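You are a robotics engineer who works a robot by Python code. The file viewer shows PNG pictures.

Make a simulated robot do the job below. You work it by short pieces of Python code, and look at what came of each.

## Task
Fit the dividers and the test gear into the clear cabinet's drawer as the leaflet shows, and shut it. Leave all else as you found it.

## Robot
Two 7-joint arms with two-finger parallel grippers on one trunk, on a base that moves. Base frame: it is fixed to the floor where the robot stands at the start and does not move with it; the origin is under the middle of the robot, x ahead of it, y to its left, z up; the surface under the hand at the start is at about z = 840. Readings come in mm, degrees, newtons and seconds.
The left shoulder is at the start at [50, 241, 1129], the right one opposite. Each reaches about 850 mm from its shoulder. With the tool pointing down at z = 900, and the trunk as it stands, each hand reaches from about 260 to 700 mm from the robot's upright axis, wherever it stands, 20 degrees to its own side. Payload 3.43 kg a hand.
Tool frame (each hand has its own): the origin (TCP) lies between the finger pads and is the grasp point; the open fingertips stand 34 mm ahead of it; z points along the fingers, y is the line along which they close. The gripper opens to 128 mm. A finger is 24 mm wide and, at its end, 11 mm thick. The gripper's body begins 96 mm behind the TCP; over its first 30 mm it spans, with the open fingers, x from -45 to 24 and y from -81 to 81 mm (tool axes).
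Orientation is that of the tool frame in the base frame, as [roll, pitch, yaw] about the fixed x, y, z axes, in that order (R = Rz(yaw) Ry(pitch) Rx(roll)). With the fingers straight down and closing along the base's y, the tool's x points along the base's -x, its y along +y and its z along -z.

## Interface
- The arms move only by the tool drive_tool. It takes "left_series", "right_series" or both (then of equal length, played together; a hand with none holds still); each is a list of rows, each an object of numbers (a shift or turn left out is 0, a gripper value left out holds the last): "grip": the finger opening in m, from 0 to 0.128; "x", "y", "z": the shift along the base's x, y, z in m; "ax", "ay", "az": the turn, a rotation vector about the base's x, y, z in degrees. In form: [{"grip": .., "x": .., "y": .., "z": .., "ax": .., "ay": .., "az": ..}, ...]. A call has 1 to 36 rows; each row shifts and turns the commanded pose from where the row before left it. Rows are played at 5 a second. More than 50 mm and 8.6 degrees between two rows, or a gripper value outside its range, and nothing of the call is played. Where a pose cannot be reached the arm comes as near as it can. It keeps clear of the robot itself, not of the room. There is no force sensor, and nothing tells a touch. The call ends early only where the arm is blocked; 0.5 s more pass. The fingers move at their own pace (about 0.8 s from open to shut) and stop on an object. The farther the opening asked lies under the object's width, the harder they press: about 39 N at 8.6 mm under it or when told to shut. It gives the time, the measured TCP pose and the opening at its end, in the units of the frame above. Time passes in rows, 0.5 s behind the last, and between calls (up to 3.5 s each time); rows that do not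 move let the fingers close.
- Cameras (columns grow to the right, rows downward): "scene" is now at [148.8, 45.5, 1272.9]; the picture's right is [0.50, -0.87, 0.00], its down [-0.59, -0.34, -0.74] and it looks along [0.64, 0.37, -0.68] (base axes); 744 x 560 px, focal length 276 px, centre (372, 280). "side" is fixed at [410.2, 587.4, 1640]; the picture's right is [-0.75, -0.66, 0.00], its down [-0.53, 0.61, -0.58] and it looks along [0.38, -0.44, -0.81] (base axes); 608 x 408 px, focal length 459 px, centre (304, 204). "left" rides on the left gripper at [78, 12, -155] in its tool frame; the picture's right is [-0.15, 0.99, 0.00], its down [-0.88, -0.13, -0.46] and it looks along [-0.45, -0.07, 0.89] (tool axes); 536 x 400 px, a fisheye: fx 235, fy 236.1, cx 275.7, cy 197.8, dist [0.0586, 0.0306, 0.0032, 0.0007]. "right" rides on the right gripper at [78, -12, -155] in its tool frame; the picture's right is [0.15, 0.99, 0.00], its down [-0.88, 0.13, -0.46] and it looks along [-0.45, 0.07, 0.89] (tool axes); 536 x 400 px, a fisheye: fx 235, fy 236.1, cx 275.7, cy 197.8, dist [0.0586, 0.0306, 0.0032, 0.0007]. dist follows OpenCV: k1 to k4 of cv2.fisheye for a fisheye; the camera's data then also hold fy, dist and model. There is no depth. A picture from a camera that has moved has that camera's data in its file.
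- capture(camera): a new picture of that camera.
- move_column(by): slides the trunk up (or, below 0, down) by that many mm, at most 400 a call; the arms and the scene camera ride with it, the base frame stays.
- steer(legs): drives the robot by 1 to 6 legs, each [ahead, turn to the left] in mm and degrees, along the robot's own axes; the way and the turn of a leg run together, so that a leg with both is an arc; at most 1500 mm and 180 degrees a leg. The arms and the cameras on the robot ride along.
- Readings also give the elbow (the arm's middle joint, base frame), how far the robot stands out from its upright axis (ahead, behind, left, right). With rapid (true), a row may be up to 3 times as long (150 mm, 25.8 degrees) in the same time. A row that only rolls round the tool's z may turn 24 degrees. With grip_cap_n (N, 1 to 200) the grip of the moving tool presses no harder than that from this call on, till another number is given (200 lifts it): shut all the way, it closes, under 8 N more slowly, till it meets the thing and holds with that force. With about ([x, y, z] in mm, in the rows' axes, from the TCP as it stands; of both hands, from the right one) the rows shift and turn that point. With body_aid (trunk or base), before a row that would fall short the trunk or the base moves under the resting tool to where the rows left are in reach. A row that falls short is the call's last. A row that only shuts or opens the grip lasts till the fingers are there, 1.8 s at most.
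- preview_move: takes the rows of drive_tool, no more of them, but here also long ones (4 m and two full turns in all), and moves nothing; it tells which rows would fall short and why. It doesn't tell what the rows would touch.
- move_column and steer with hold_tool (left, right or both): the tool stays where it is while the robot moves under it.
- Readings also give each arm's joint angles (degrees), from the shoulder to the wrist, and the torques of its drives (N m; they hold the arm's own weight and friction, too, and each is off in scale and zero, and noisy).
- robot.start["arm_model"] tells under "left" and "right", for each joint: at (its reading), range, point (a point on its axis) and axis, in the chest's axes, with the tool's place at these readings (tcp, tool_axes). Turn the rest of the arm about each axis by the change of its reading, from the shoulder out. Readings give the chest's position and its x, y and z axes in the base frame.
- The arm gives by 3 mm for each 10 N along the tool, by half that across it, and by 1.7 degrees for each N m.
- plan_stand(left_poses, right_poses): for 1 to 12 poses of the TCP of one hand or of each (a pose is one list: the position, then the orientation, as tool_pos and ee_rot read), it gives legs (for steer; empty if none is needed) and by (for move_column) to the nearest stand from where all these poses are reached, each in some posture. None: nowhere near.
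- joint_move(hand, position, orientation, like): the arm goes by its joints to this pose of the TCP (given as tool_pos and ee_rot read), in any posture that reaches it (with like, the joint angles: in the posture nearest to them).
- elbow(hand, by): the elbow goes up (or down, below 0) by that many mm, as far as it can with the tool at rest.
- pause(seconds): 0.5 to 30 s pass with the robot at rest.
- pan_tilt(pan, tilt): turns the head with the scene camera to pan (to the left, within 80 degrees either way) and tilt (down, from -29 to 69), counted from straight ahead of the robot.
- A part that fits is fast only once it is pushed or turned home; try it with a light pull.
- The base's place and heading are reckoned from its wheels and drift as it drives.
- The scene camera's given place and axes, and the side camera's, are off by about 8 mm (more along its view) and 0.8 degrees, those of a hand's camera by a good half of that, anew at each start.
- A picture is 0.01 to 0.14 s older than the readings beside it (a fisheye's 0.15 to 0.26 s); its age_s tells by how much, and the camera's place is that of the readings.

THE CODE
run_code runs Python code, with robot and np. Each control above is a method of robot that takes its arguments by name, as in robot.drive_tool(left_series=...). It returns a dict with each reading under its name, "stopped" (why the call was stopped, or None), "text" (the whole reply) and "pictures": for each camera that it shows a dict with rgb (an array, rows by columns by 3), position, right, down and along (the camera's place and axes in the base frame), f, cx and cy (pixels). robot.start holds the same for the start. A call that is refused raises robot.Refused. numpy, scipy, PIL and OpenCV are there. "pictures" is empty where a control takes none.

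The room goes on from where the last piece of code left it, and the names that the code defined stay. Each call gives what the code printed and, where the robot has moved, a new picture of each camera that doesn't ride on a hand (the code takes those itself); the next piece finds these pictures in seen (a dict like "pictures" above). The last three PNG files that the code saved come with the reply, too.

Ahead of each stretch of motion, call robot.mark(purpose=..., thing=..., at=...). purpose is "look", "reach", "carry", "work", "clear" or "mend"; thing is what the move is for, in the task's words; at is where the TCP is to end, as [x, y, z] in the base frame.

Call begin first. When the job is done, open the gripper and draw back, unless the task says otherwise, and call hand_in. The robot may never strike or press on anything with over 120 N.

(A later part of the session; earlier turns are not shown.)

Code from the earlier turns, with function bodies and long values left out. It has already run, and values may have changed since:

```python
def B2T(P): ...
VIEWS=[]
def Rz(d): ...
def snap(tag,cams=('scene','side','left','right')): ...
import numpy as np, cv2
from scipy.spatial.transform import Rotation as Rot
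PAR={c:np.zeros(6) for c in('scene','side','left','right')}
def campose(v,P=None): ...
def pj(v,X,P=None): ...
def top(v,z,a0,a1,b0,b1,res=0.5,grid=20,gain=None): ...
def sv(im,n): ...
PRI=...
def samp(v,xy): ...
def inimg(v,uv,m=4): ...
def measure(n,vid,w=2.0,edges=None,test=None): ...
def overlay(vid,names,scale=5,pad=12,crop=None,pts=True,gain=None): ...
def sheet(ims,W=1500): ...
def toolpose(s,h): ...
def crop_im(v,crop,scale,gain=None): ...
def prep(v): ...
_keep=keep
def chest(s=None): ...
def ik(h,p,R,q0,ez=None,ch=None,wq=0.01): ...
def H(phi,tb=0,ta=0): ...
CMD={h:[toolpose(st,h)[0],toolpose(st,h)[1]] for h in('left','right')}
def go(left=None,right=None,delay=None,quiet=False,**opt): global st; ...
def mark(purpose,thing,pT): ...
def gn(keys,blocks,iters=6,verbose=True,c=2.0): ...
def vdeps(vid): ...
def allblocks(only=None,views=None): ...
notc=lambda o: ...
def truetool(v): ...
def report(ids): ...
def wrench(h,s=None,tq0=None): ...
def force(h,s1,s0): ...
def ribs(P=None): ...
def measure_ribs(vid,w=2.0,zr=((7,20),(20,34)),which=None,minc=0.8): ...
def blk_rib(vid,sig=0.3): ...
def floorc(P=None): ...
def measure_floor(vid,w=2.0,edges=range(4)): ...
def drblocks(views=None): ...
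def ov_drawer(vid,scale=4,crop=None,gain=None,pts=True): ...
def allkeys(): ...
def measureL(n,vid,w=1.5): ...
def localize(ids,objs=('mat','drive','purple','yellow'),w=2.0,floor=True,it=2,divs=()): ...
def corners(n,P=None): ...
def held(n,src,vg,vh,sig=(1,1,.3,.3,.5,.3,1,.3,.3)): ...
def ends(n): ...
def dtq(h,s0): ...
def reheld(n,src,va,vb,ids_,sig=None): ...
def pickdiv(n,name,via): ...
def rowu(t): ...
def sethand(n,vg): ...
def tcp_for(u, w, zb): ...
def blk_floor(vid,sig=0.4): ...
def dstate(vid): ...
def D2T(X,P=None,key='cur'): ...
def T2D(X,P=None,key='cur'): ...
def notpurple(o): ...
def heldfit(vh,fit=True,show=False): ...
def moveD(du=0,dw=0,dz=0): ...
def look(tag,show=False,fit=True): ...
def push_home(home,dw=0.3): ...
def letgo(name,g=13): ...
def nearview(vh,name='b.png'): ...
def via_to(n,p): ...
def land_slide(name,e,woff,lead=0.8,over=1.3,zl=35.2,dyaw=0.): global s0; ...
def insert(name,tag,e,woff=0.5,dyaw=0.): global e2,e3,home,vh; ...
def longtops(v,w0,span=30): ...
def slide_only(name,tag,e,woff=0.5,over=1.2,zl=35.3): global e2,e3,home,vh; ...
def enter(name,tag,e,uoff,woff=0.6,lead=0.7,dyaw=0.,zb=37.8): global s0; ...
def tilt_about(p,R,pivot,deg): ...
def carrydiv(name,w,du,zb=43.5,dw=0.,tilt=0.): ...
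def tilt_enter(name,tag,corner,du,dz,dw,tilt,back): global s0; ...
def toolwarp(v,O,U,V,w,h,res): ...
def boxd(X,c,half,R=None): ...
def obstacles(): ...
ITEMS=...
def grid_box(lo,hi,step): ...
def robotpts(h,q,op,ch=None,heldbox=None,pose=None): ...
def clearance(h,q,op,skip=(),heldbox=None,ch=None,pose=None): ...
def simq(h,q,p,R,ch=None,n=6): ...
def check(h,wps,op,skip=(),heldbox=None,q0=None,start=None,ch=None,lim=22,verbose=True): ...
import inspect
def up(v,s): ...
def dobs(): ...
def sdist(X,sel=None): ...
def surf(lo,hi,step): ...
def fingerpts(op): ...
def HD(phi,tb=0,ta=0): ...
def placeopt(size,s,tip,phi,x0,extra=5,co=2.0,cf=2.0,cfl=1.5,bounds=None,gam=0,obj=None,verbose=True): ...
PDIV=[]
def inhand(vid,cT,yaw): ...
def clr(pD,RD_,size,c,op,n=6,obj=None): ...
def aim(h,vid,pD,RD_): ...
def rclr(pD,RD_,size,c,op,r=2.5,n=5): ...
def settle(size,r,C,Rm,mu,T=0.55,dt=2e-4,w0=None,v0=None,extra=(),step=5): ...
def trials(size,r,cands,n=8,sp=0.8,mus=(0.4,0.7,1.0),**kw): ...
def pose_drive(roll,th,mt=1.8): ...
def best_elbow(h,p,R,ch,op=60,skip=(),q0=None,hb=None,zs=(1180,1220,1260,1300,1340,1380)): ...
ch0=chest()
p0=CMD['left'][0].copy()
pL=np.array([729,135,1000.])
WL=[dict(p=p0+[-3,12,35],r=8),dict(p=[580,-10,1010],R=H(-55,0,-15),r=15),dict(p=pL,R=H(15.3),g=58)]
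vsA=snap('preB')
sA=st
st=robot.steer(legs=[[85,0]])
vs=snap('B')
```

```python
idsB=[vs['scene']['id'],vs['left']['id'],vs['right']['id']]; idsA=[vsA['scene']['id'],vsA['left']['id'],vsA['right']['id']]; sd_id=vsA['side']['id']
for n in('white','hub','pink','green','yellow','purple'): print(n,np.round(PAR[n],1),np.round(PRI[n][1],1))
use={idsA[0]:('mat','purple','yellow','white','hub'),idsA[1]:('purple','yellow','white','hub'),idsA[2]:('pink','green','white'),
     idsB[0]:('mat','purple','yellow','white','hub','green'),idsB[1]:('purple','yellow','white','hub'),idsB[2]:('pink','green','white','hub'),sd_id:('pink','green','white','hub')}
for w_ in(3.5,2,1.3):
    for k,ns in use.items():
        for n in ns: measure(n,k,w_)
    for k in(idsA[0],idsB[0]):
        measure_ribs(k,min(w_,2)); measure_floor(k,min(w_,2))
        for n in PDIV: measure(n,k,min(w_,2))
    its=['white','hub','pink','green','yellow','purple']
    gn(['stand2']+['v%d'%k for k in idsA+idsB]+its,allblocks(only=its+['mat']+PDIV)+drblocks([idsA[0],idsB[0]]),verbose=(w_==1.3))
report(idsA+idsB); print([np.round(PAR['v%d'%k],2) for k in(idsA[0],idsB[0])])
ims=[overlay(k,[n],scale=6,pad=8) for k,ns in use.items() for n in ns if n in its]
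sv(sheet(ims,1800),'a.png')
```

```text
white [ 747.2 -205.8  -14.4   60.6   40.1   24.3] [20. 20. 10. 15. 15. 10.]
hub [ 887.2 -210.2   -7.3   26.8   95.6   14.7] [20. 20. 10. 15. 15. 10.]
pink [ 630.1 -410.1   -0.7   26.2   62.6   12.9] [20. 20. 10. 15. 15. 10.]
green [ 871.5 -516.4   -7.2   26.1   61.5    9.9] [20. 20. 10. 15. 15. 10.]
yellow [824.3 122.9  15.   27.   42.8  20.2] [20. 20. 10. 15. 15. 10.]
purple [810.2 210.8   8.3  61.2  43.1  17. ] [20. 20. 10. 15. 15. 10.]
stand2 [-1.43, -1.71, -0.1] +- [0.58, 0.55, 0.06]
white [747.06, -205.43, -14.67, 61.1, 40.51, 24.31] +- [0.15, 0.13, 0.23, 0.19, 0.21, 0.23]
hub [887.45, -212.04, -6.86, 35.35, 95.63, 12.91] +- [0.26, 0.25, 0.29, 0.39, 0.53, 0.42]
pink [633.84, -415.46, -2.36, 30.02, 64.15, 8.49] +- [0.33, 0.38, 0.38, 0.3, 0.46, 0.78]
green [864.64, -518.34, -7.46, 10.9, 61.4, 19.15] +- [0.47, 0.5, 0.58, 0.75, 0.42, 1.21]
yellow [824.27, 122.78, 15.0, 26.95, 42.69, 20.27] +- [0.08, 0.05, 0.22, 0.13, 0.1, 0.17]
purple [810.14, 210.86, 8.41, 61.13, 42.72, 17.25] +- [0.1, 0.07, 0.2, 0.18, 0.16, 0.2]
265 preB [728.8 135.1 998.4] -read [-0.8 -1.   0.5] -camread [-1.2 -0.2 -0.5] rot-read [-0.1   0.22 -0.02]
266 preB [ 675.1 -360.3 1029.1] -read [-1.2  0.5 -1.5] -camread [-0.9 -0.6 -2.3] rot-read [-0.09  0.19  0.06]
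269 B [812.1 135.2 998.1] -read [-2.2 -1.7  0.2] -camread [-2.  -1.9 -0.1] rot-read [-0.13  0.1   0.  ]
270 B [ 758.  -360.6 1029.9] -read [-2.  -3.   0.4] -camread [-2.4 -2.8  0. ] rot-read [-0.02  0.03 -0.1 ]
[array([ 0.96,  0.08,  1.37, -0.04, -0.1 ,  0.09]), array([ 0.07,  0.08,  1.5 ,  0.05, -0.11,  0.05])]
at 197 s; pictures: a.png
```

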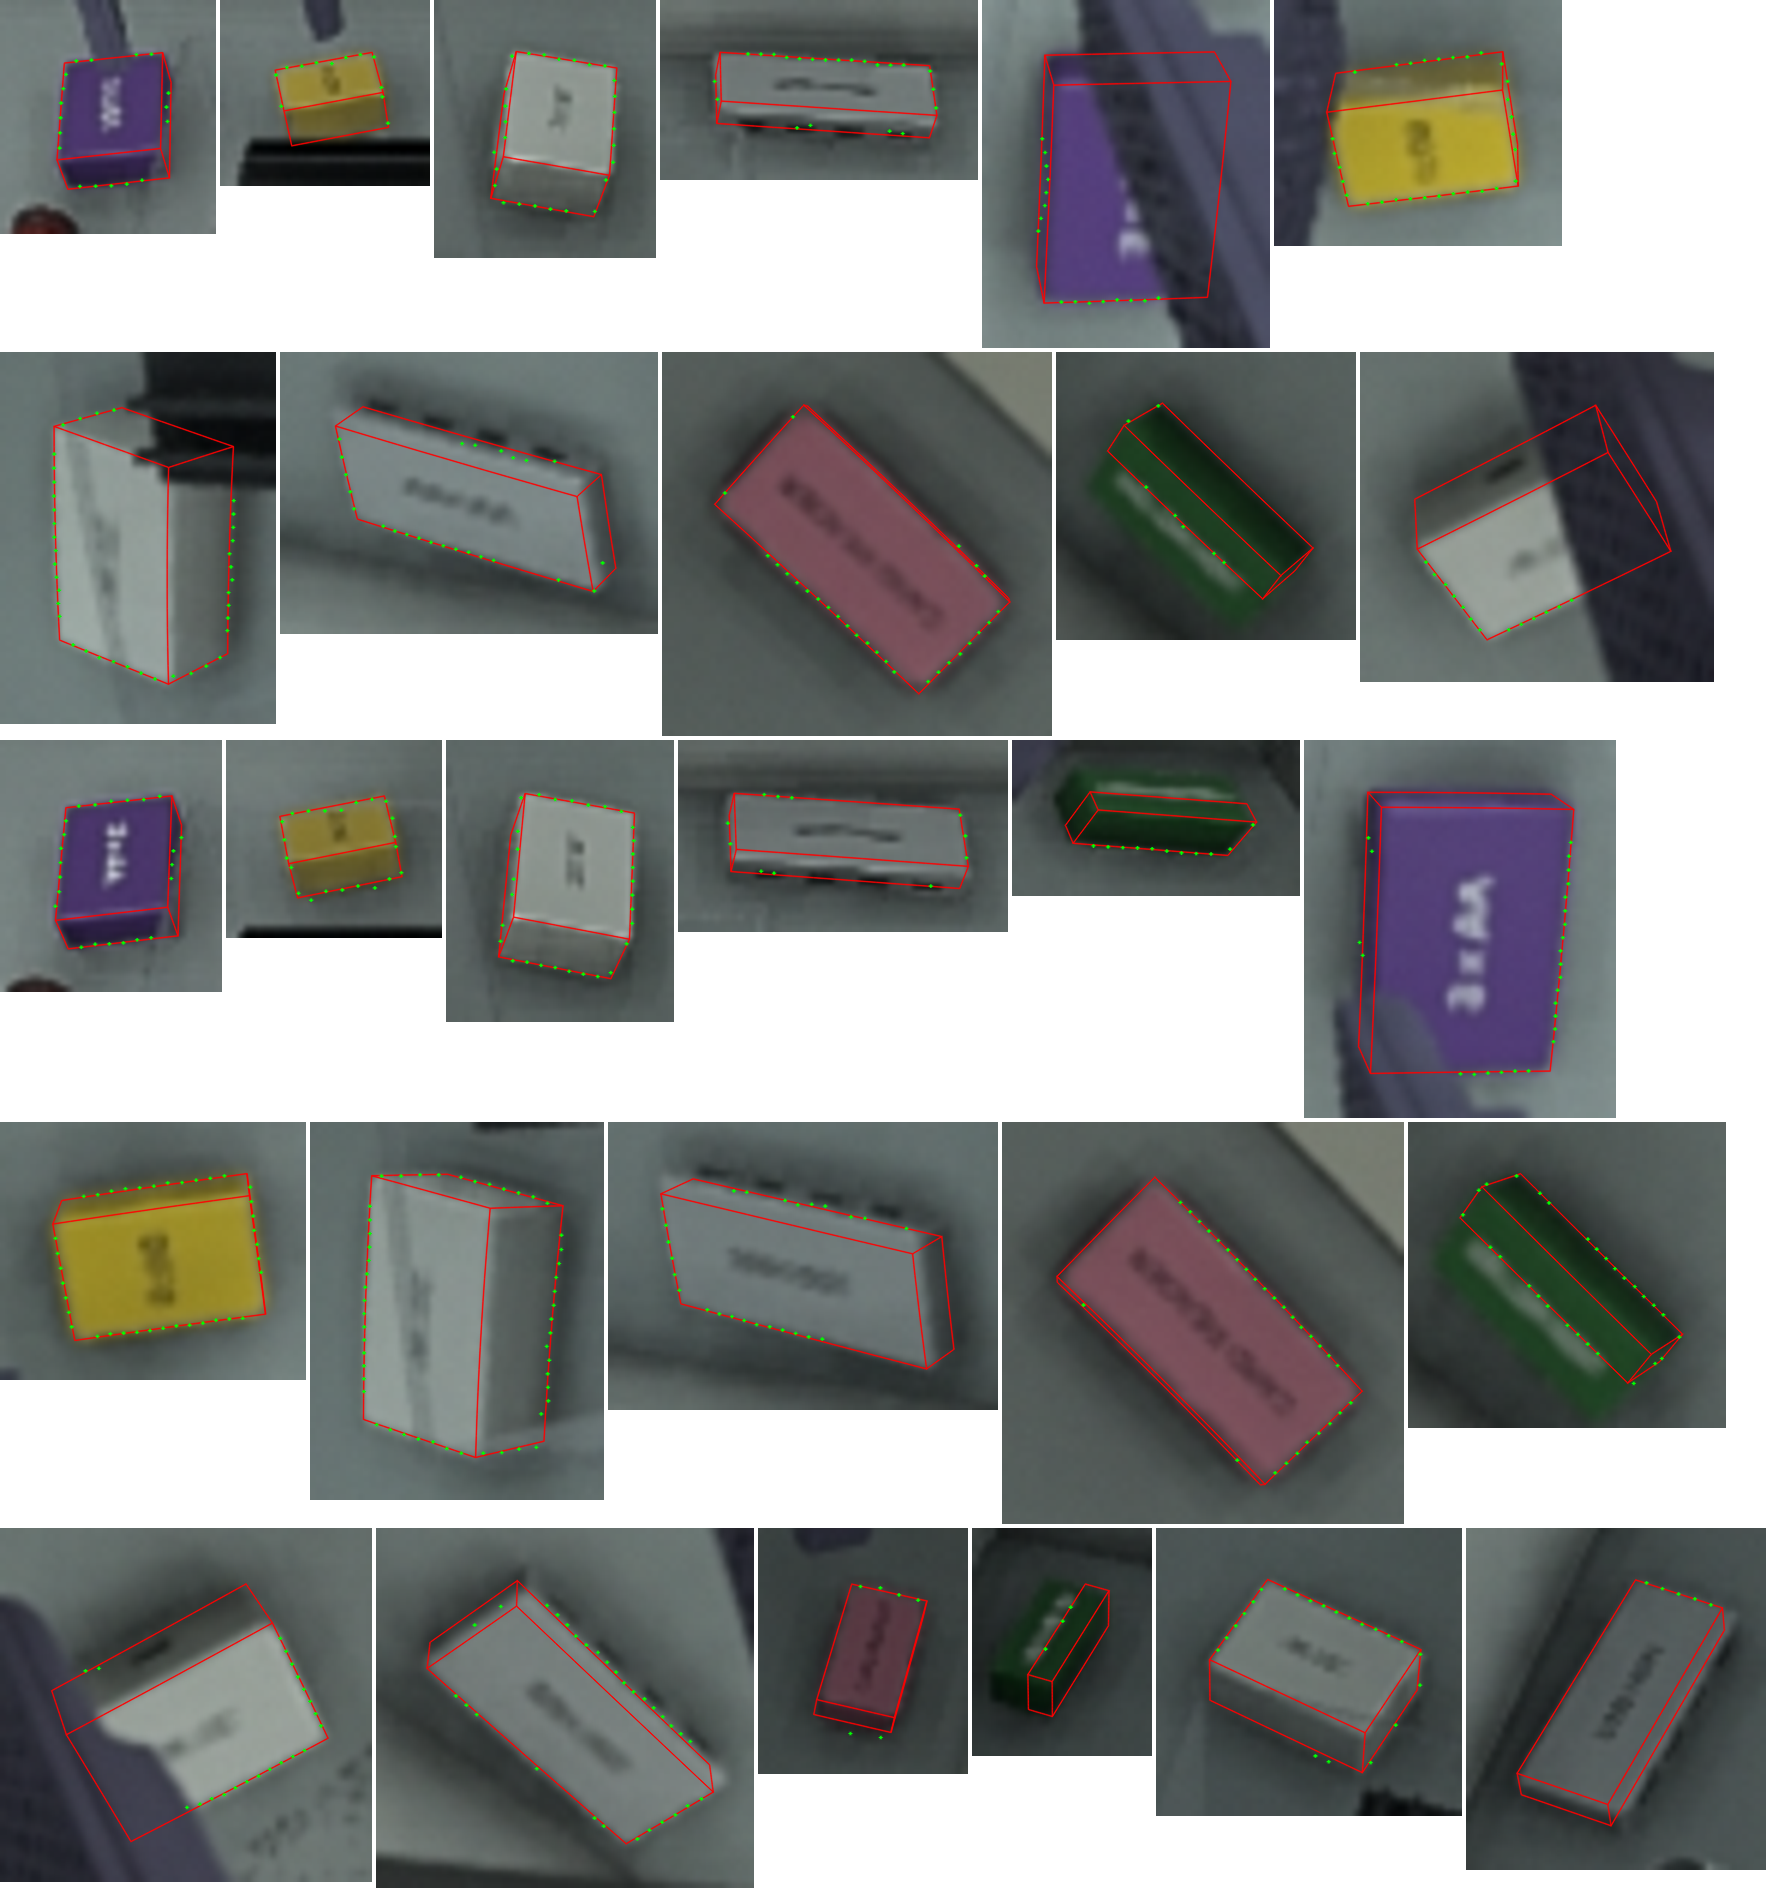

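```python
def cropat(vid,X,rad,scale,gain=None):
    v=VIEWS[vid]; q=pj(v,np.array(X,float)); return crop_im(v,(int(q[0]-rad),int(q[1]-rad),int(q[0]+rad),int(q[1]+rad)),scale,gain)
Xm=[779,-388,852]
ims=[top(VIEWS[270],850,710,850,-455,-320,res=0.2,grid=20,gain=(10,150)),cropat(270,Xm,42,8,(10,150)),cropat(261,Xm,30,9,(0,130)),cropat(256,Xm,30,9,(0,130)),cropat(sd_id,Xm,28,10,(0,130)),cropat(idsB[0],Xm,30,9,(0,130))]
sv(sheet(ims,1700),'a.png')
```

```text
at 197 s; pictures: a.png
```

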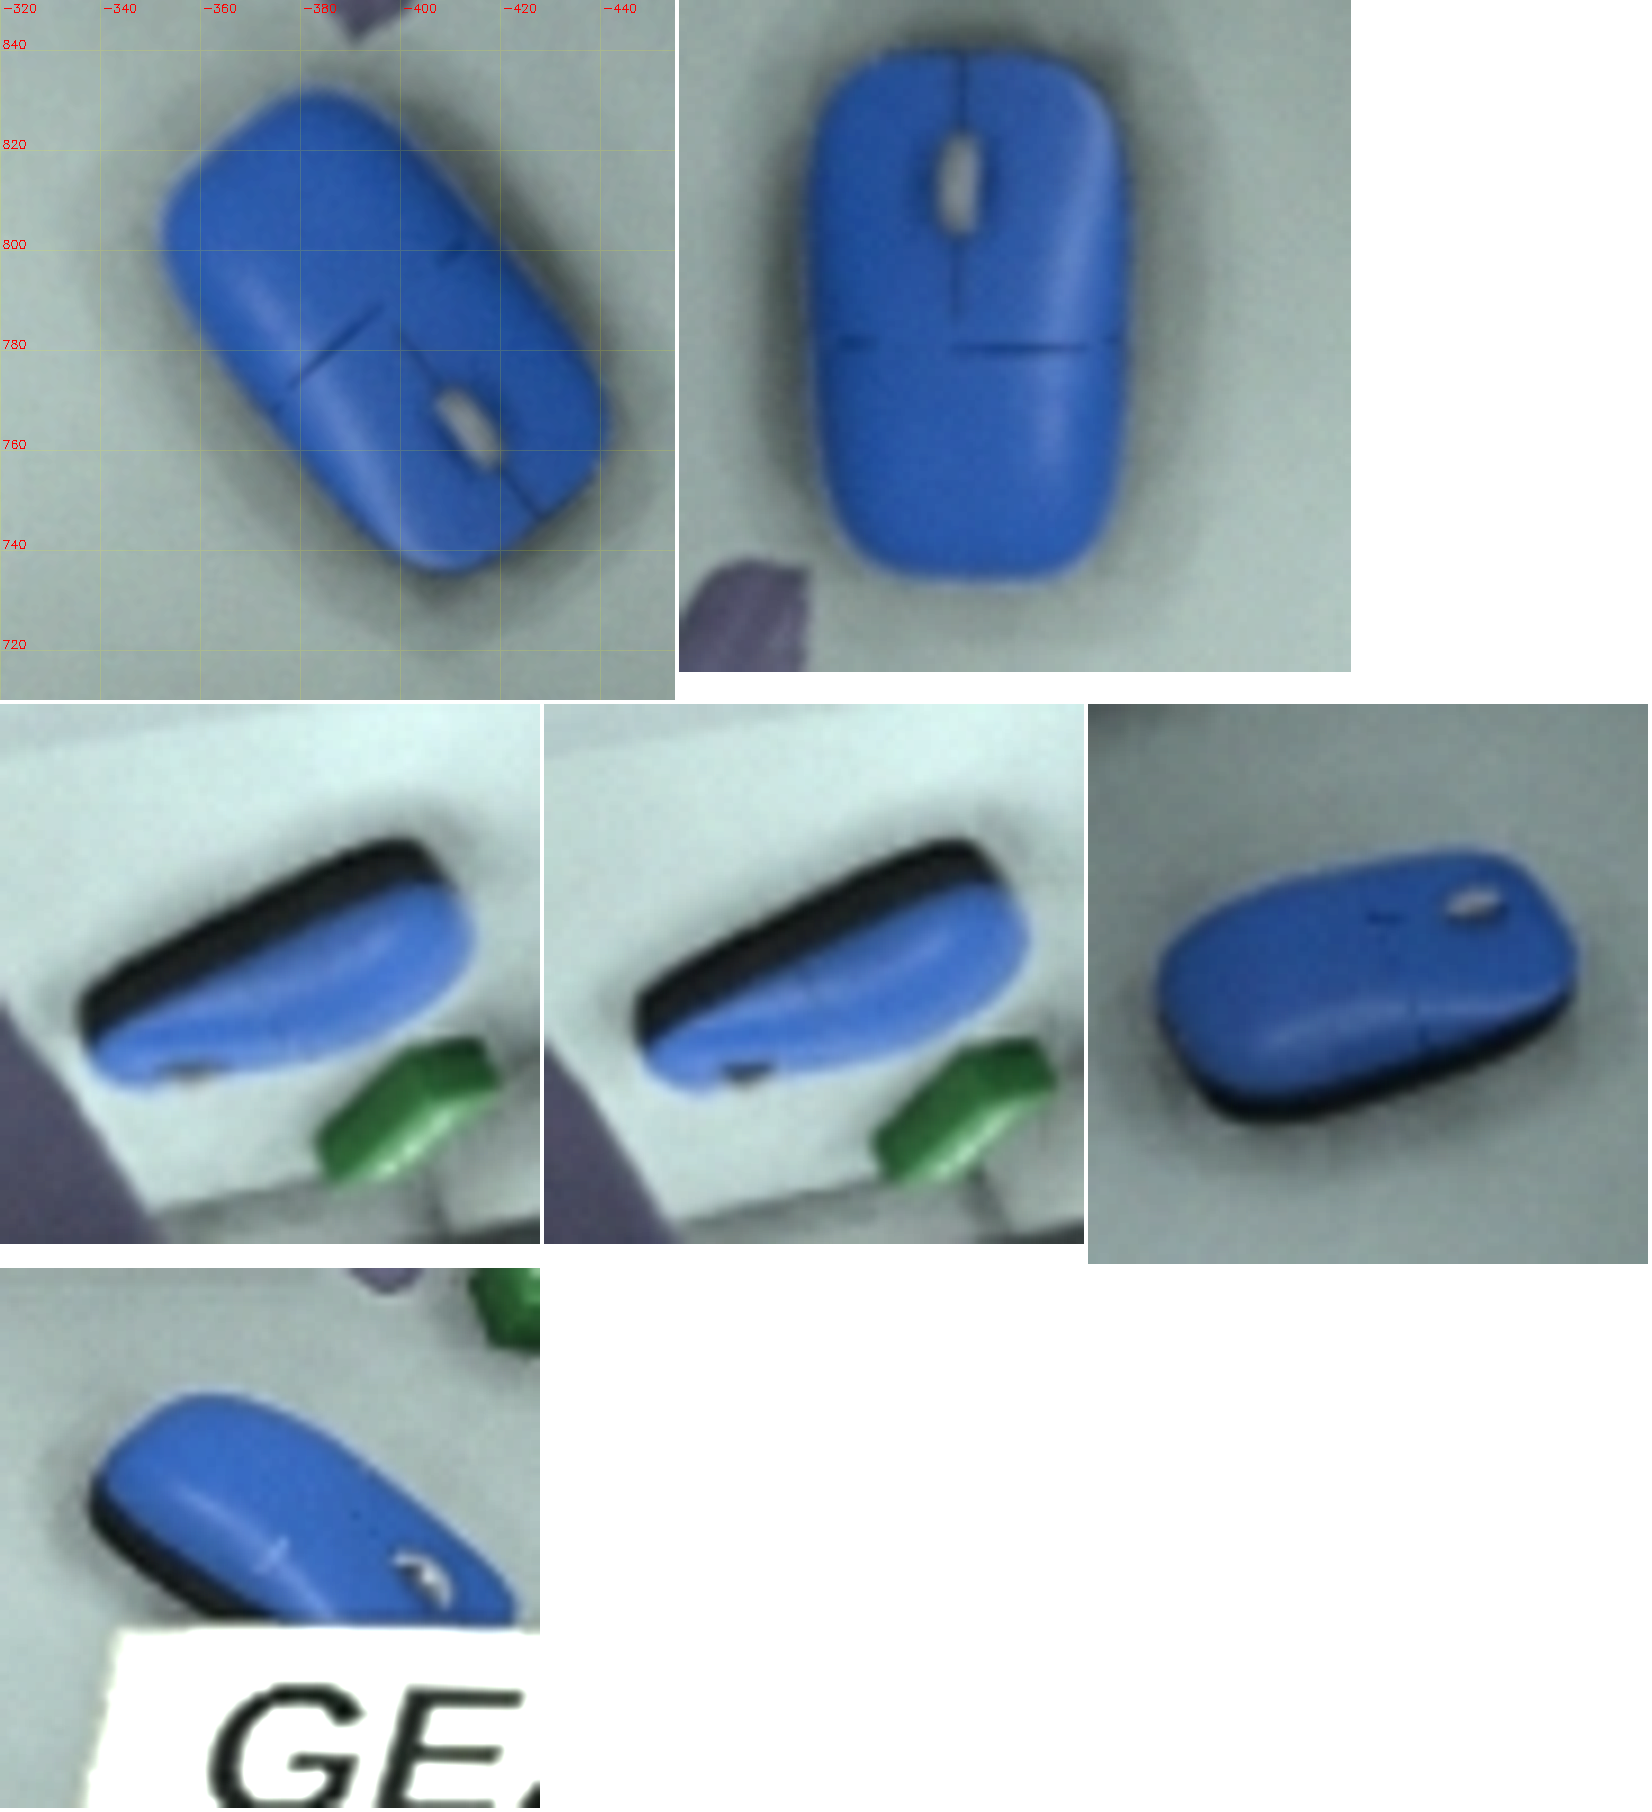

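```python
SH={}; SIL={}
def mouse_local(p):
    L,W,n,hb,Hh,xo=p; t=np.linspace(0,2*np.pi,72,endpoint=False); ex=np.sign(np.cos(t))*abs(np.cos(t))**(2/n); ey=np.sign(np.sin(t))*abs(np.sin(t))**(2/n)
    out=[np.c_[ex*(L/2-1),ey*(W/2-1),0*t],np.c_[ex*L/2,ey*W/2,0*t+1.5],np.c_[ex*L/2,ey*W/2,0*t+hb]]
    for a_ in np.radians([15,30,45,60,75,88]): out.append(np.c_[ex*L/2*np.cos(a_)+xo*(1-np.cos(a_)),ey*W/2*np.cos(a_)**0.8,0*t+hb+(Hh-hb)*np.sin(a_)])
    return np.vstack(out)
def rbox_local(p,r=2.0):
    L,W,h=p[:3]; g=np.array([[np.cos(a_)*np.cos(e_),np.sin(a_)*np.cos(e_),np.sin(e_)] for a_ in np.radians([0,30,60,90]) for e_ in np.radians([0,30,60,90])])
    out=[]
    for sx in(1,-1):
        for sy in(1,-1):
            for sz in(1,-1): out.append((np.array([L/2-r,W/2-r,h/2-r])+r*g)*[sx,sy,sz]+[0,0,h/2])
    return np.vstack(out)
def shpts(n,P=None):
    P=P or PAR; p=P[n]; return SH[n](p[3:])@Rz(p[2]).T+[p[0],p[1],P['zt'][0]]
def silmeasure(n,vid,w=2.0,test=None,X=None,ming=8):
    v=VIEWS[vid]; q=pj(v,shpts(n) if X is None else X); hull=cv2.convexHull(q.astype(np.float32))[:,0].astype(float); hull=np.vstack([hull,hull[:1]])
    d=np.linalg.norm(np.diff(hull,axis=0),axis=1); cs=np.r_[0,np.cumsum(d)]; ss=np.arange(0,cs[-1],2.0); k=np.clip(np.searchsorted(cs,ss,side='right')-1,0,len(d)-1)
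    tg=np.diff(hull,axis=0)[k]/d[k,None]; uv=hull[k]+tg*(ss-cs[k])[:,None]; nr=np.stack([-tg[:,1],tg[:,0]],1); nr*=np.sign(((uv-q.mean(0))*nr).sum(1))[:,None]
    s=np.arange(-w-2.5,w+2.51,0.125); pr=sum(samp(v,uv[:,None]+nr[:,None]*s[None,:,None]+tg[:,None]*k_) for k_ in(-.5,0,.5))/3
    g=np.linalg.norm(pr[:,4:]-pr[:,:-4],axis=2)*2; sg=s[2:-2]; U=[];N_=[]; ok=inimg(v,uv)
    for i_ in range(len(uv)):
        j=np.argmax(np.where(np.abs(sg)<=w,g[i_],-1))
        if not ok[i_] or g[i_,j]<ming or abs(sg[j])>=w-0.01: continue
        ww=np.clip(g[i_,j-12:j+13]-0.5*g[i_,j],0,None); e=(ww*sg[j-12:j+13]).sum()/ww.sum()
        if test is not None and not test(pr[i_,j+2-14],pr[i_,j+2+16]): continue
        U.append(uv[i_]+nr[i_]*e); N_.append(nr[i_])
    SIL[(n,vid)]=(np.array(U).reshape(-1,2),np.array(N_).reshape(-1,2)); return len(U)
def silblocks(n,ids):
    def mk(vid):
        U,N_=SIL[(n,vid)]; return (vdeps(vid)+[n],lambda P:((pj(VIEWS[vid],shpts(n,P),P)@N_.T).max(0)-(U*N_).sum(1))/0.5)
    return [mk(k) for k in ids if len(SIL.get((n,k),[[]])[0])]
def silov(n,vid,scale=7,pad=8,gain=None,X=None):
    v=VIEWS[vid]; q=pj(v,shpts(n) if X is None else X); crop=(int(q[:,0].min()-pad),int(q[:,1].min()-pad),int(q[:,0].max()+pad),int(q[:,1].max()+pad)); im=crop_im(v,crop,scale,gain)
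    tf=lambda z:np.round(((z+.5-np.array(crop[:2]))*scale-.5)*16).astype(np.int32)
    cv2.polylines(im,[tf(cv2.convexHull(q.astype(np.float32))[:,0])],True,(255,0,0),1,cv2.LINE_AA,4)
    for z in tf(SIL.get((n,vid),[np.zeros((0,2))])[0]): cv2.circle(im,tuple(int(x_) for x_ in z),20,(0,255,0),-1,cv2.LINE_AA,4)
    return im
def addshape(n,fn,p,sig): SH[n]=fn; PAR[n]=np.array(p,float); PRI[n]=(np.array(p,float),np.array(sig,float))
addshape('mouse',mouse_local,[783,-397,39,98,59,4,14,32,10],[10,10,8,8,6,1,4,6,8])
grey=lambda c:(c.max()-c.min())/max(c.max(),1)<0.22 and c.mean()<150
tm=lambda i_,o:grey(o) and o.mean()>45 and (i_[2]>i_[0]*1.35 or i_.mean()<o.mean()*0.65)
mids=[270,266,261,sd_id,idsB[0],269]
for w_ in(3,2,1.5):
    for k in mids: silmeasure('mouse',k,w_,tm)
    gn(['mouse','v261','v270','v266'],silblocks('mouse',mids)+allblocks(views=[261,270,266],only=['white','pink']+PDIV),verbose=(w_==1.5))
sv(sheet([silov('mouse',k,gain=(0,140)) for k in mids],1700),'a.png'); report([270,266])
```

```text
mouse [783.63, -396.47, 40.52, 97.34, 57.55, 3.62, 10.06, 30.33, 29.67] +- [0.16, 0.15, 0.26, 0.34, 0.27, 0.09, 0.69, 0.42, 1.81]
270 B [ 757.8 -360.4 1029.4] -read [-2.2 -2.8 -0.1] -camread [-2.6 -2.5 -0.4] rot-read [-0.    0.03 -0.07]
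266 preB [ 675.1 -360.1 1028.9] -read [-1.2  0.6 -1.7] -camread [-0.9 -0.5 -2.5] rot-read [-0.06  0.2   0.12]
at 197 s; pictures: a.png
```

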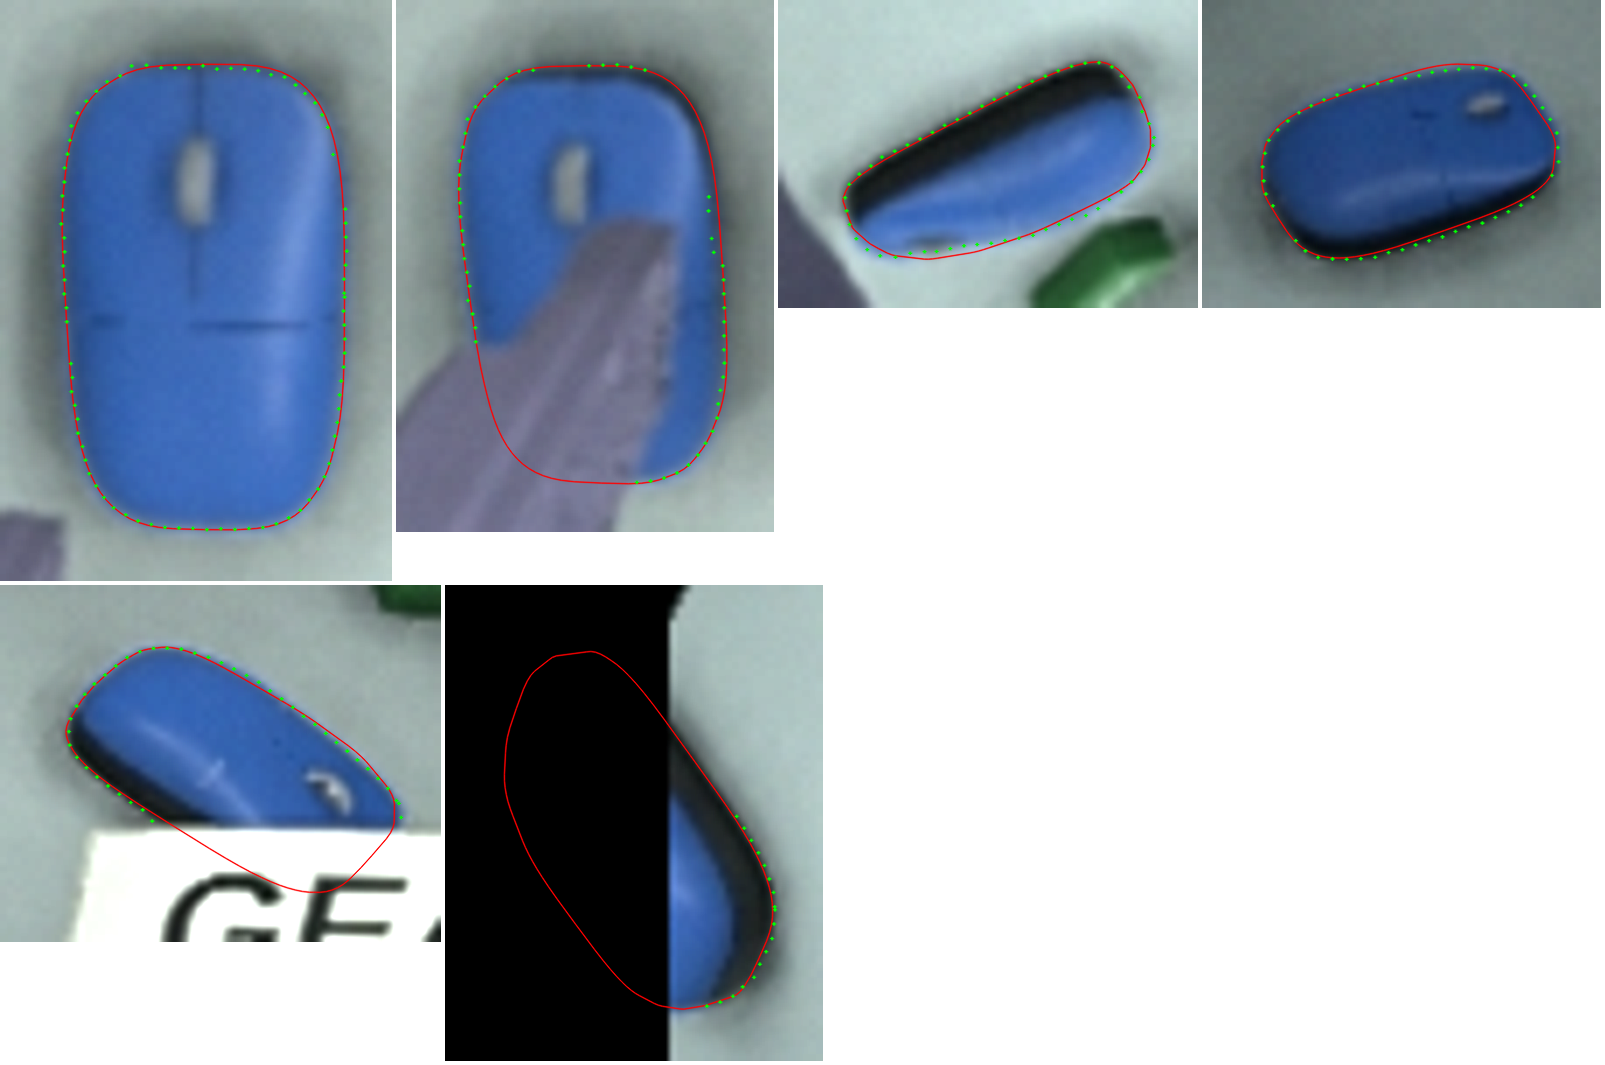

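```python
addshape('s_green',rbox_local,[872,-518,-7,28,62,22],[8,8,6,4,4,5]); addshape('s_hub',rbox_local,[885,-212,-6.5,41,97,13],[8,8,6,4,4,4]); addshape('s_pink',rbox_local,[632,-413,-2,29,63,14],[8,8,6,4,4,4])
tg_=lambda i_,o:grey(o) and i_[1]>i_[0]*1.25
tp_=lambda i_,o:grey(o) and i_[0]>i_[1]*1.15
th_=lambda i_,o:grey(o) and i_.mean()>o.mean()*1.04 and i_[2]>=i_[1]*0.97
VS={'s_green':([270,266,sd_id,idsB[0],261],tg_),'s_pink':([270,266,sd_id,245,254],tp_),'s_hub':([270,269,265,sd_id,idsB[0],idsA[0],261],th_)}
for w_ in(3,2,1.5):
    for n,(ids,t_) in VS.items():
        for k in ids: silmeasure(n,k,w_,t_,ming=5)
        gn([n],silblocks(n,ids),verbose=(w_==1.5))
sv(sheet([silov(n,k,scale=6,gain=(0,150)) for n,(ids,t_) in VS.items() for k in ids],1800),'a.png')
for n in('green','hub','pink'): p_=PAR['s_'+n]; ITEMS[n]=(tuple(p_[:2]),tuple(p_[3:6]),p_[2])
for n in('white','yellow','purple'): p_=PAR[n]; ITEMS[n]=(tuple(p_[:2]),tuple(p_[3:6]),p_[2])
ITEMS['mouse']=((783.6,-396.5),(99,59,31),40.5)
q0=np.array(st['right_joint angles']); pk=np.array([783.6,-396.5,877.])
for up_ in(0,50,90):
    q1,e,pts=ik('right',*CMD['right'],q0,ez=1233+up_); print('elbow +',up_,np.round(q1).astype(int),np.round(pts[3]))
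    W=[dict(p=pk+[0,0,45],R=H(130.5),g=114),dict(p=pk)]
    q2=check('right',W,78,skip=('mouse','table'),q0=q1,lim=45)
    W=[dict(p=pk+[0,0,50]),dict(p=[720,-200,1010],R=H(80),r=15),dict(p=[570,60,1010],R=H(15),r=15),dict(p=[540,98,975],R=H(0,0,11)),dict(p=[540,98,935])]
    q3=check('right',W,100,skip=('mouse','table','T1','dleft'),q0=q2,start=(pk,H(130.5)),lim=45)
```

```text
s_green [873.34, -519.58, -5.42, 30.08, 62.3, 16.69] +- [0.2, 0.18, 0.38, 0.39, 0.29, 0.48]
s_pink [633.48, -415.06, 0.5, 28.67, 63.07, 12.96] +- [0.07, 0.1, 0.32, 0.32, 0.23, 0.34]
s_hub [885.67, -211.19, -3.65, 38.53, 93.34, 16.24] +- [0.14, 0.17, 0.4, 0.57, 0.36, 0.25]
elbow + 0 [ 94  51 -88  77  90 -93  -7] [ 467. -474. 1233.]
right 14 rows; ik err 0.0 q [80, 44, -92, 56, 89, -79, -118] elbow [ 493. -443. 1173.] 
    [('fore', 'leaflet', 9.3, 13), ('elbow', 'leaflet', 21.0, 13), ('upper', 'leaflet', 32.0, 13), ('cam', 'backwall', 43.2, 12)]
right 22 rows; ik err 0.0 q [85, 4, -94, 103, 82, -76, 99] elbow [ 567. -246. 1185.] 
    [('fore', 'leaflet', 16.0, 0), ('elbow', 'leaflet', 19.5, 21), ('finger', 'dback', 22.6, 21), ('finger', 'L2', 23.4, 21), ('finger', 'cabinet', 27.5, 20), ('upper', 'leaflet', 30.5, 21), ('finger', 'O2', 37.5, 21), ('finger', 'rack', 41.0, 10), ('finger', 'O0', 41.9, 21), ('cam', 'backwall', 43.2, 0)]
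elbow + 50 [ 110   50 -113   77  102  -82   -8] [ 463. -468. 1282.]
right 14 rows; ik err 0.0 q [88, 42, -110, 56, 101, -72, -118] elbow [ 500. -439. 1203.] 
    [('fore', 'leaflet', 33.3, 13), ('cam', 'backwall', 43.2, 12), ('elbow', 'leaflet', 43.5, 13)]
right 22 rows; ik err 0.0 q [107, -2, -114, 103, 101, -52, 99] elbow [ 557. -217. 1298.] 
    [('finger', 'dback', 22.6, 21), ('finger', 'L2', 23.4, 21), ('finger', 'cabinet', 27.5, 20), ('finger', 'O2', 37.5, 21), ('fore', 'leaflet', 40.3, 0), ('finger', 'rack', 41.0, 10), ('finger', 'O0', 41.9, 21), ('cam', 'backwall', 43.2, 0)]
elbow + 90 [ 120   45 -131   77  114  -74  -11] [ 463. -453. 1321.]
right 14 rows; ik err 0.0 q [94, 40, -123, 56, 111, -67, -120] elbow [ 506. -431. 1223.] 
    [('cam', 'backwall', 43.2, 12)]
right 22 rows; ik err 0.0 q [123, -12, -128, 103, 124, -34, 88] elbow [ 516. -166. 1371.] 
    [('finger', 'dback', 22.6, 21), ('finger', 'L2', 23.4, 21), ('finger', 'cabinet', 27.5, 20), ('finger', 'O2', 37.5, 21), ('finger', 'rack', 41.0, 10), ('finger', 'O0', 41.9, 21), ('cam', 'backwall', 43.2, 0)]
at 197 s; pictures: a.png
```

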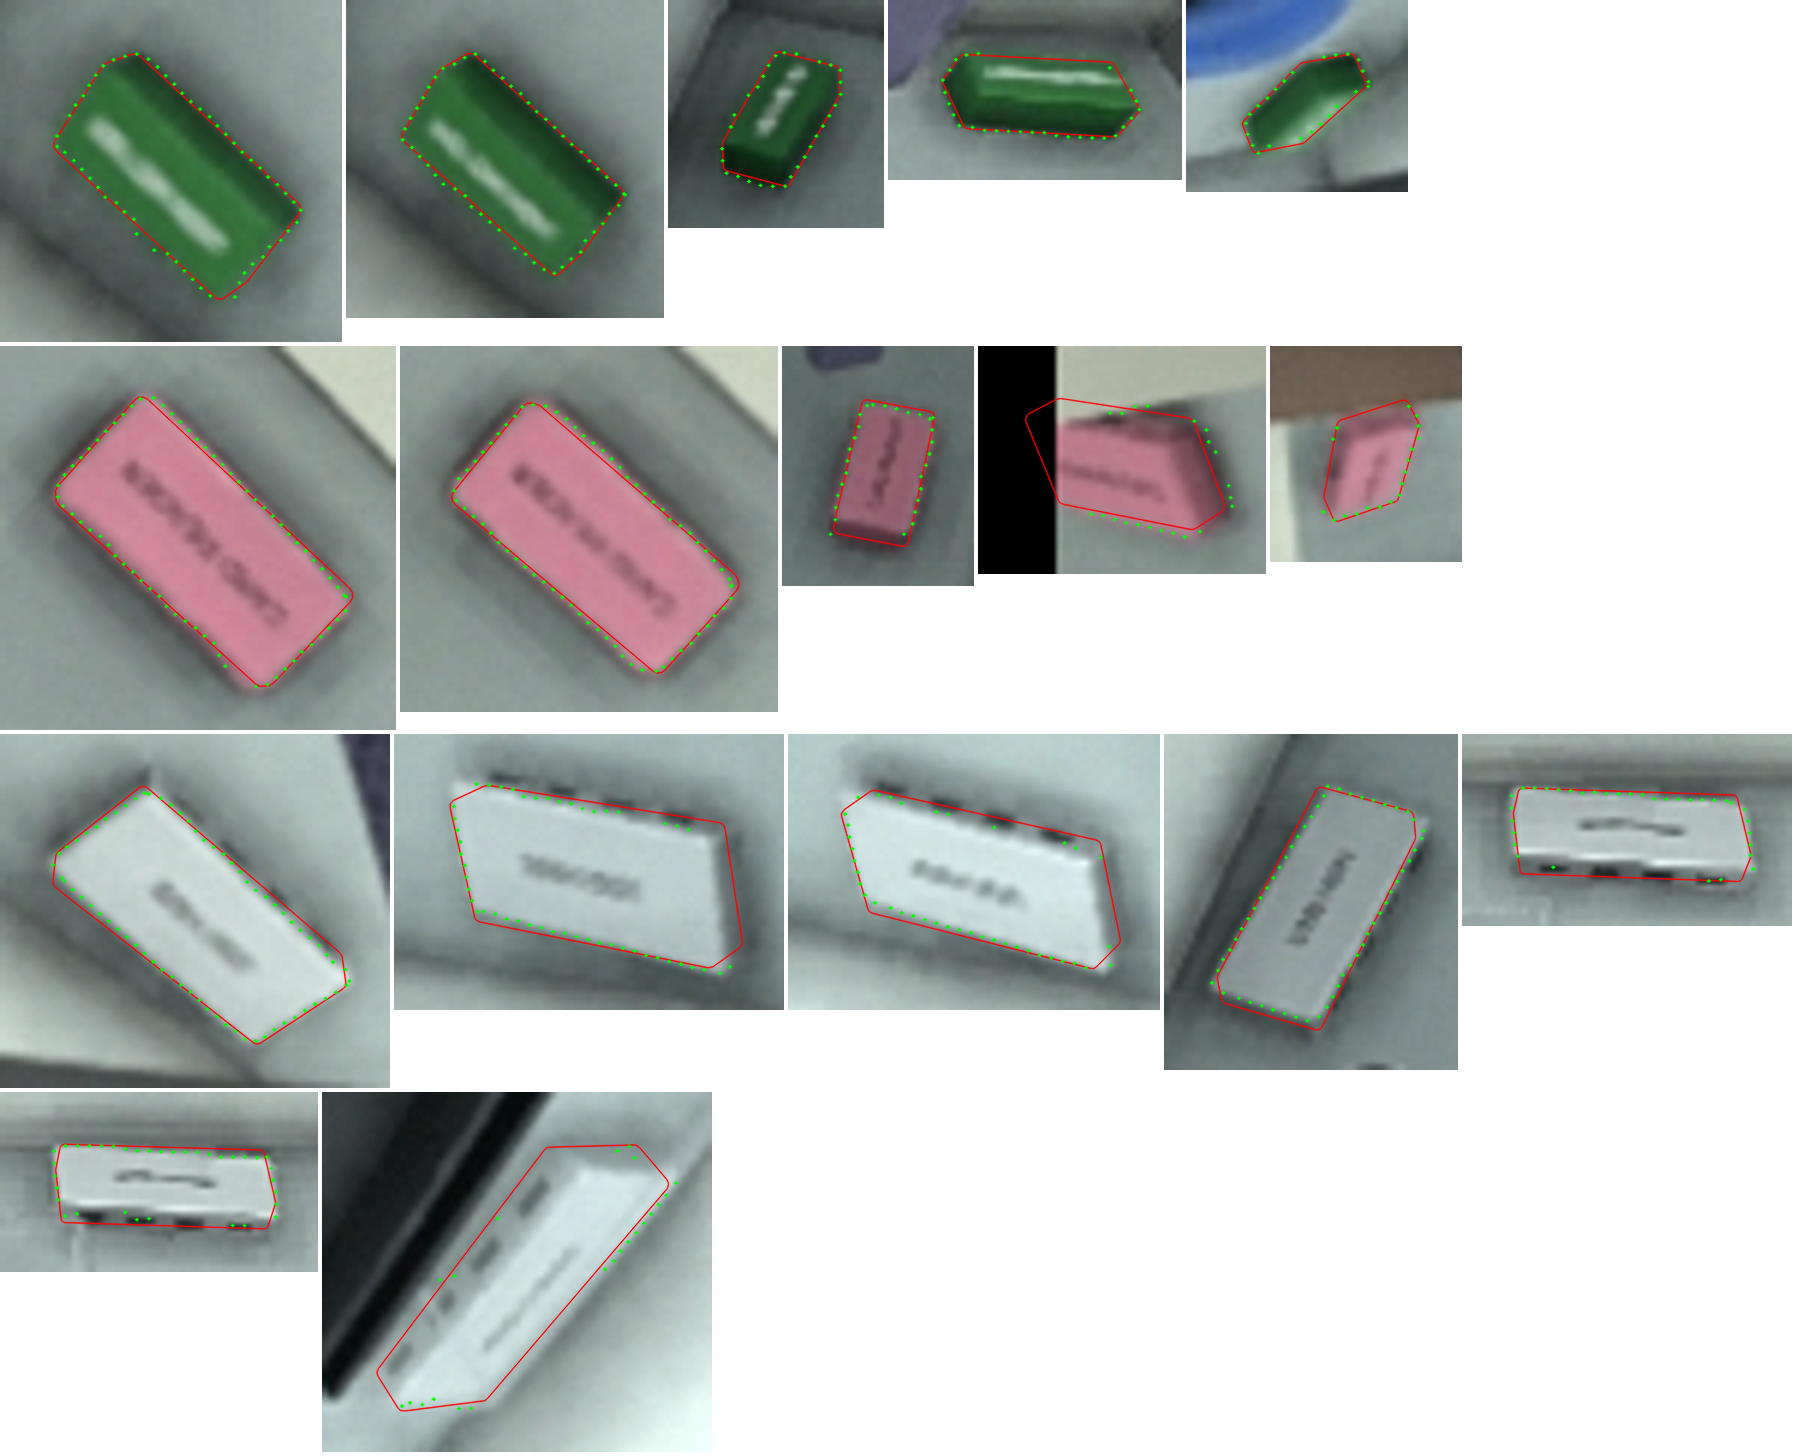

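```python
OFF={'right':np.array([-2.3,-0.4,-0.6]),'left':np.array([-1.0,0.2,-1.9])}
pk=np.array([783.6,-396.5,876.8]); pkc=pk-OFF['right']
mark('reach','mouse',pkc)
st=robot.elbow(hand='right',by=80); print(st['stopped'],np.round(st['right_joint angles']),np.round(B2T(st['right_elbow'])),np.round(toolpose(st,'right')[0]-CMD['right'][0],1),st['chest position'])
W=[dict(p=pkc+[0,0,40],R=H(130.5),g=116),dict(n=1)]
q2=check('right',W,78,skip=('table',),lim=45)
go(right=W)
vs=snap('ms_hover',('right','scene')); i=vs['right']['id']
sv(np.array(up(vs['right'],2.5)),'a.png')
```

```text
None [ 116.   47. -124.   77.  108.  -77.   -9.] [ 462. -458. 1305.] [-0.1  2.5 -0.2] [187.9, 88.0, 1217.2]
right 14 rows; ik err 0.0 q [96, 42, -117, 58, 107, -73, -118] elbow [ 499. -439. 1235.] 
    [('finger', 'mouse', 15.3, 12), ('cam', 'backwall', 40.9, 12)]
right cmd [ 785.9 -396.1  917.4] err [0.1 2.  0.4] [0.08 0.07 0.5 ] open 116.0 q [94, 43, -113, 58, 104, -75, -118] elb [ 500. -437. 1226.] tq [18.63, -0.04, 4.8, -0.16, -0.39, 0.05, -0.17]
at 201 s; pictures: scene, side, a.png
```

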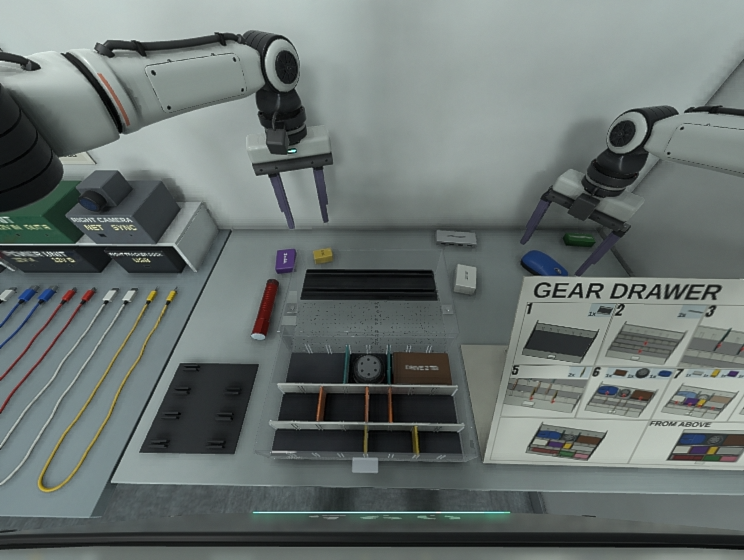

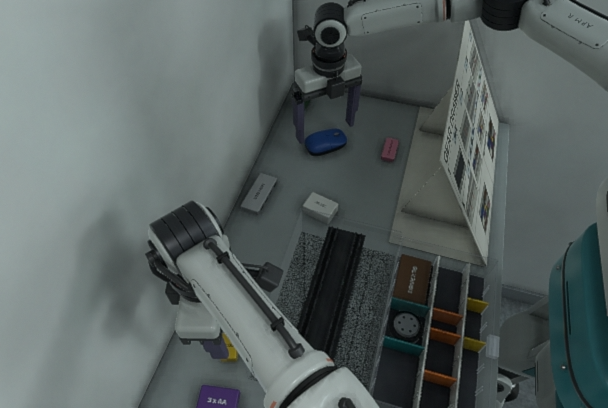

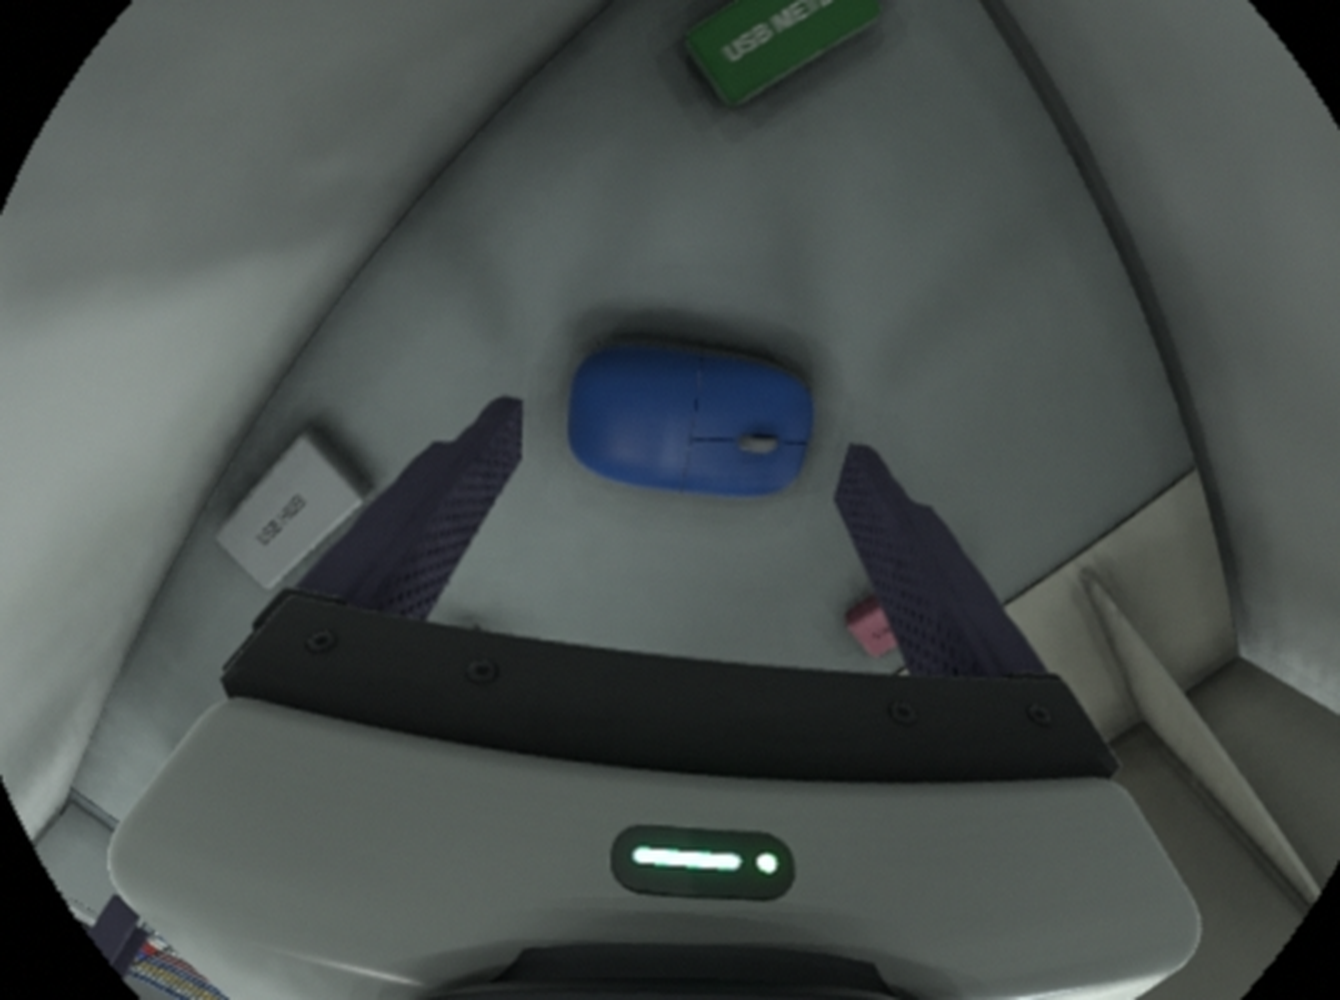

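```python
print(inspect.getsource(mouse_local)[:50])
tm2=lambda i_,o:grey(o) and (i_[2]>i_[0]*1.35 or i_.mean()<o.mean()*0.65)
mids=[270,266,261,sd_id,idsB[0],269,i]
for w_ in(3,2,1.5):
    silmeasure('mouse',i,w_,tm2); silmeasure('s_green',i,w_,tg_,ming=5); silmeasure('s_pink',i,w_,tp_,ming=5)
    gn(['mouse','s_green','v%d'%i,'v270'],silblocks('mouse',mids)+silblocks('s_green',VS['s_green'][0]+[i])+silblocks('s_pink',[270,i])+allblocks(views=[270],only=['white']),verbose=(w_==1.5))
report([i]); pt,Rt=truetool(VIEWS[i]); print('true-cmd',np.round(pt-CMD['right'][0],1),np.round(Rot.from_matrix(Rt@CMD['right'][1].T).as_rotvec(degrees=True),2))
sv(sheet([silov('mouse',i,scale=8,gain=(0,140)),silov('s_green',i,gain=(0,140)),silov('s_pink',i,gain=(0,140))],1700),'a.png')
```

```text
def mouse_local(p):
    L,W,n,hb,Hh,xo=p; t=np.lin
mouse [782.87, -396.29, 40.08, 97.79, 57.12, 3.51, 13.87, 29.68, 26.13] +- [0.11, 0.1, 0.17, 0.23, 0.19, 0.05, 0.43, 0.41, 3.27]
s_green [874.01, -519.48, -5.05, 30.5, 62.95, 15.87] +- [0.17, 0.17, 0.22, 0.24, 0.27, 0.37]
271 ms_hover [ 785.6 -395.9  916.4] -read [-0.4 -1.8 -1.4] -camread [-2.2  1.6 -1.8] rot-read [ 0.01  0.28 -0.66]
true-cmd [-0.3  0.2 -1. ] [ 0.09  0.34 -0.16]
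at 201 s; pictures: a.png
```

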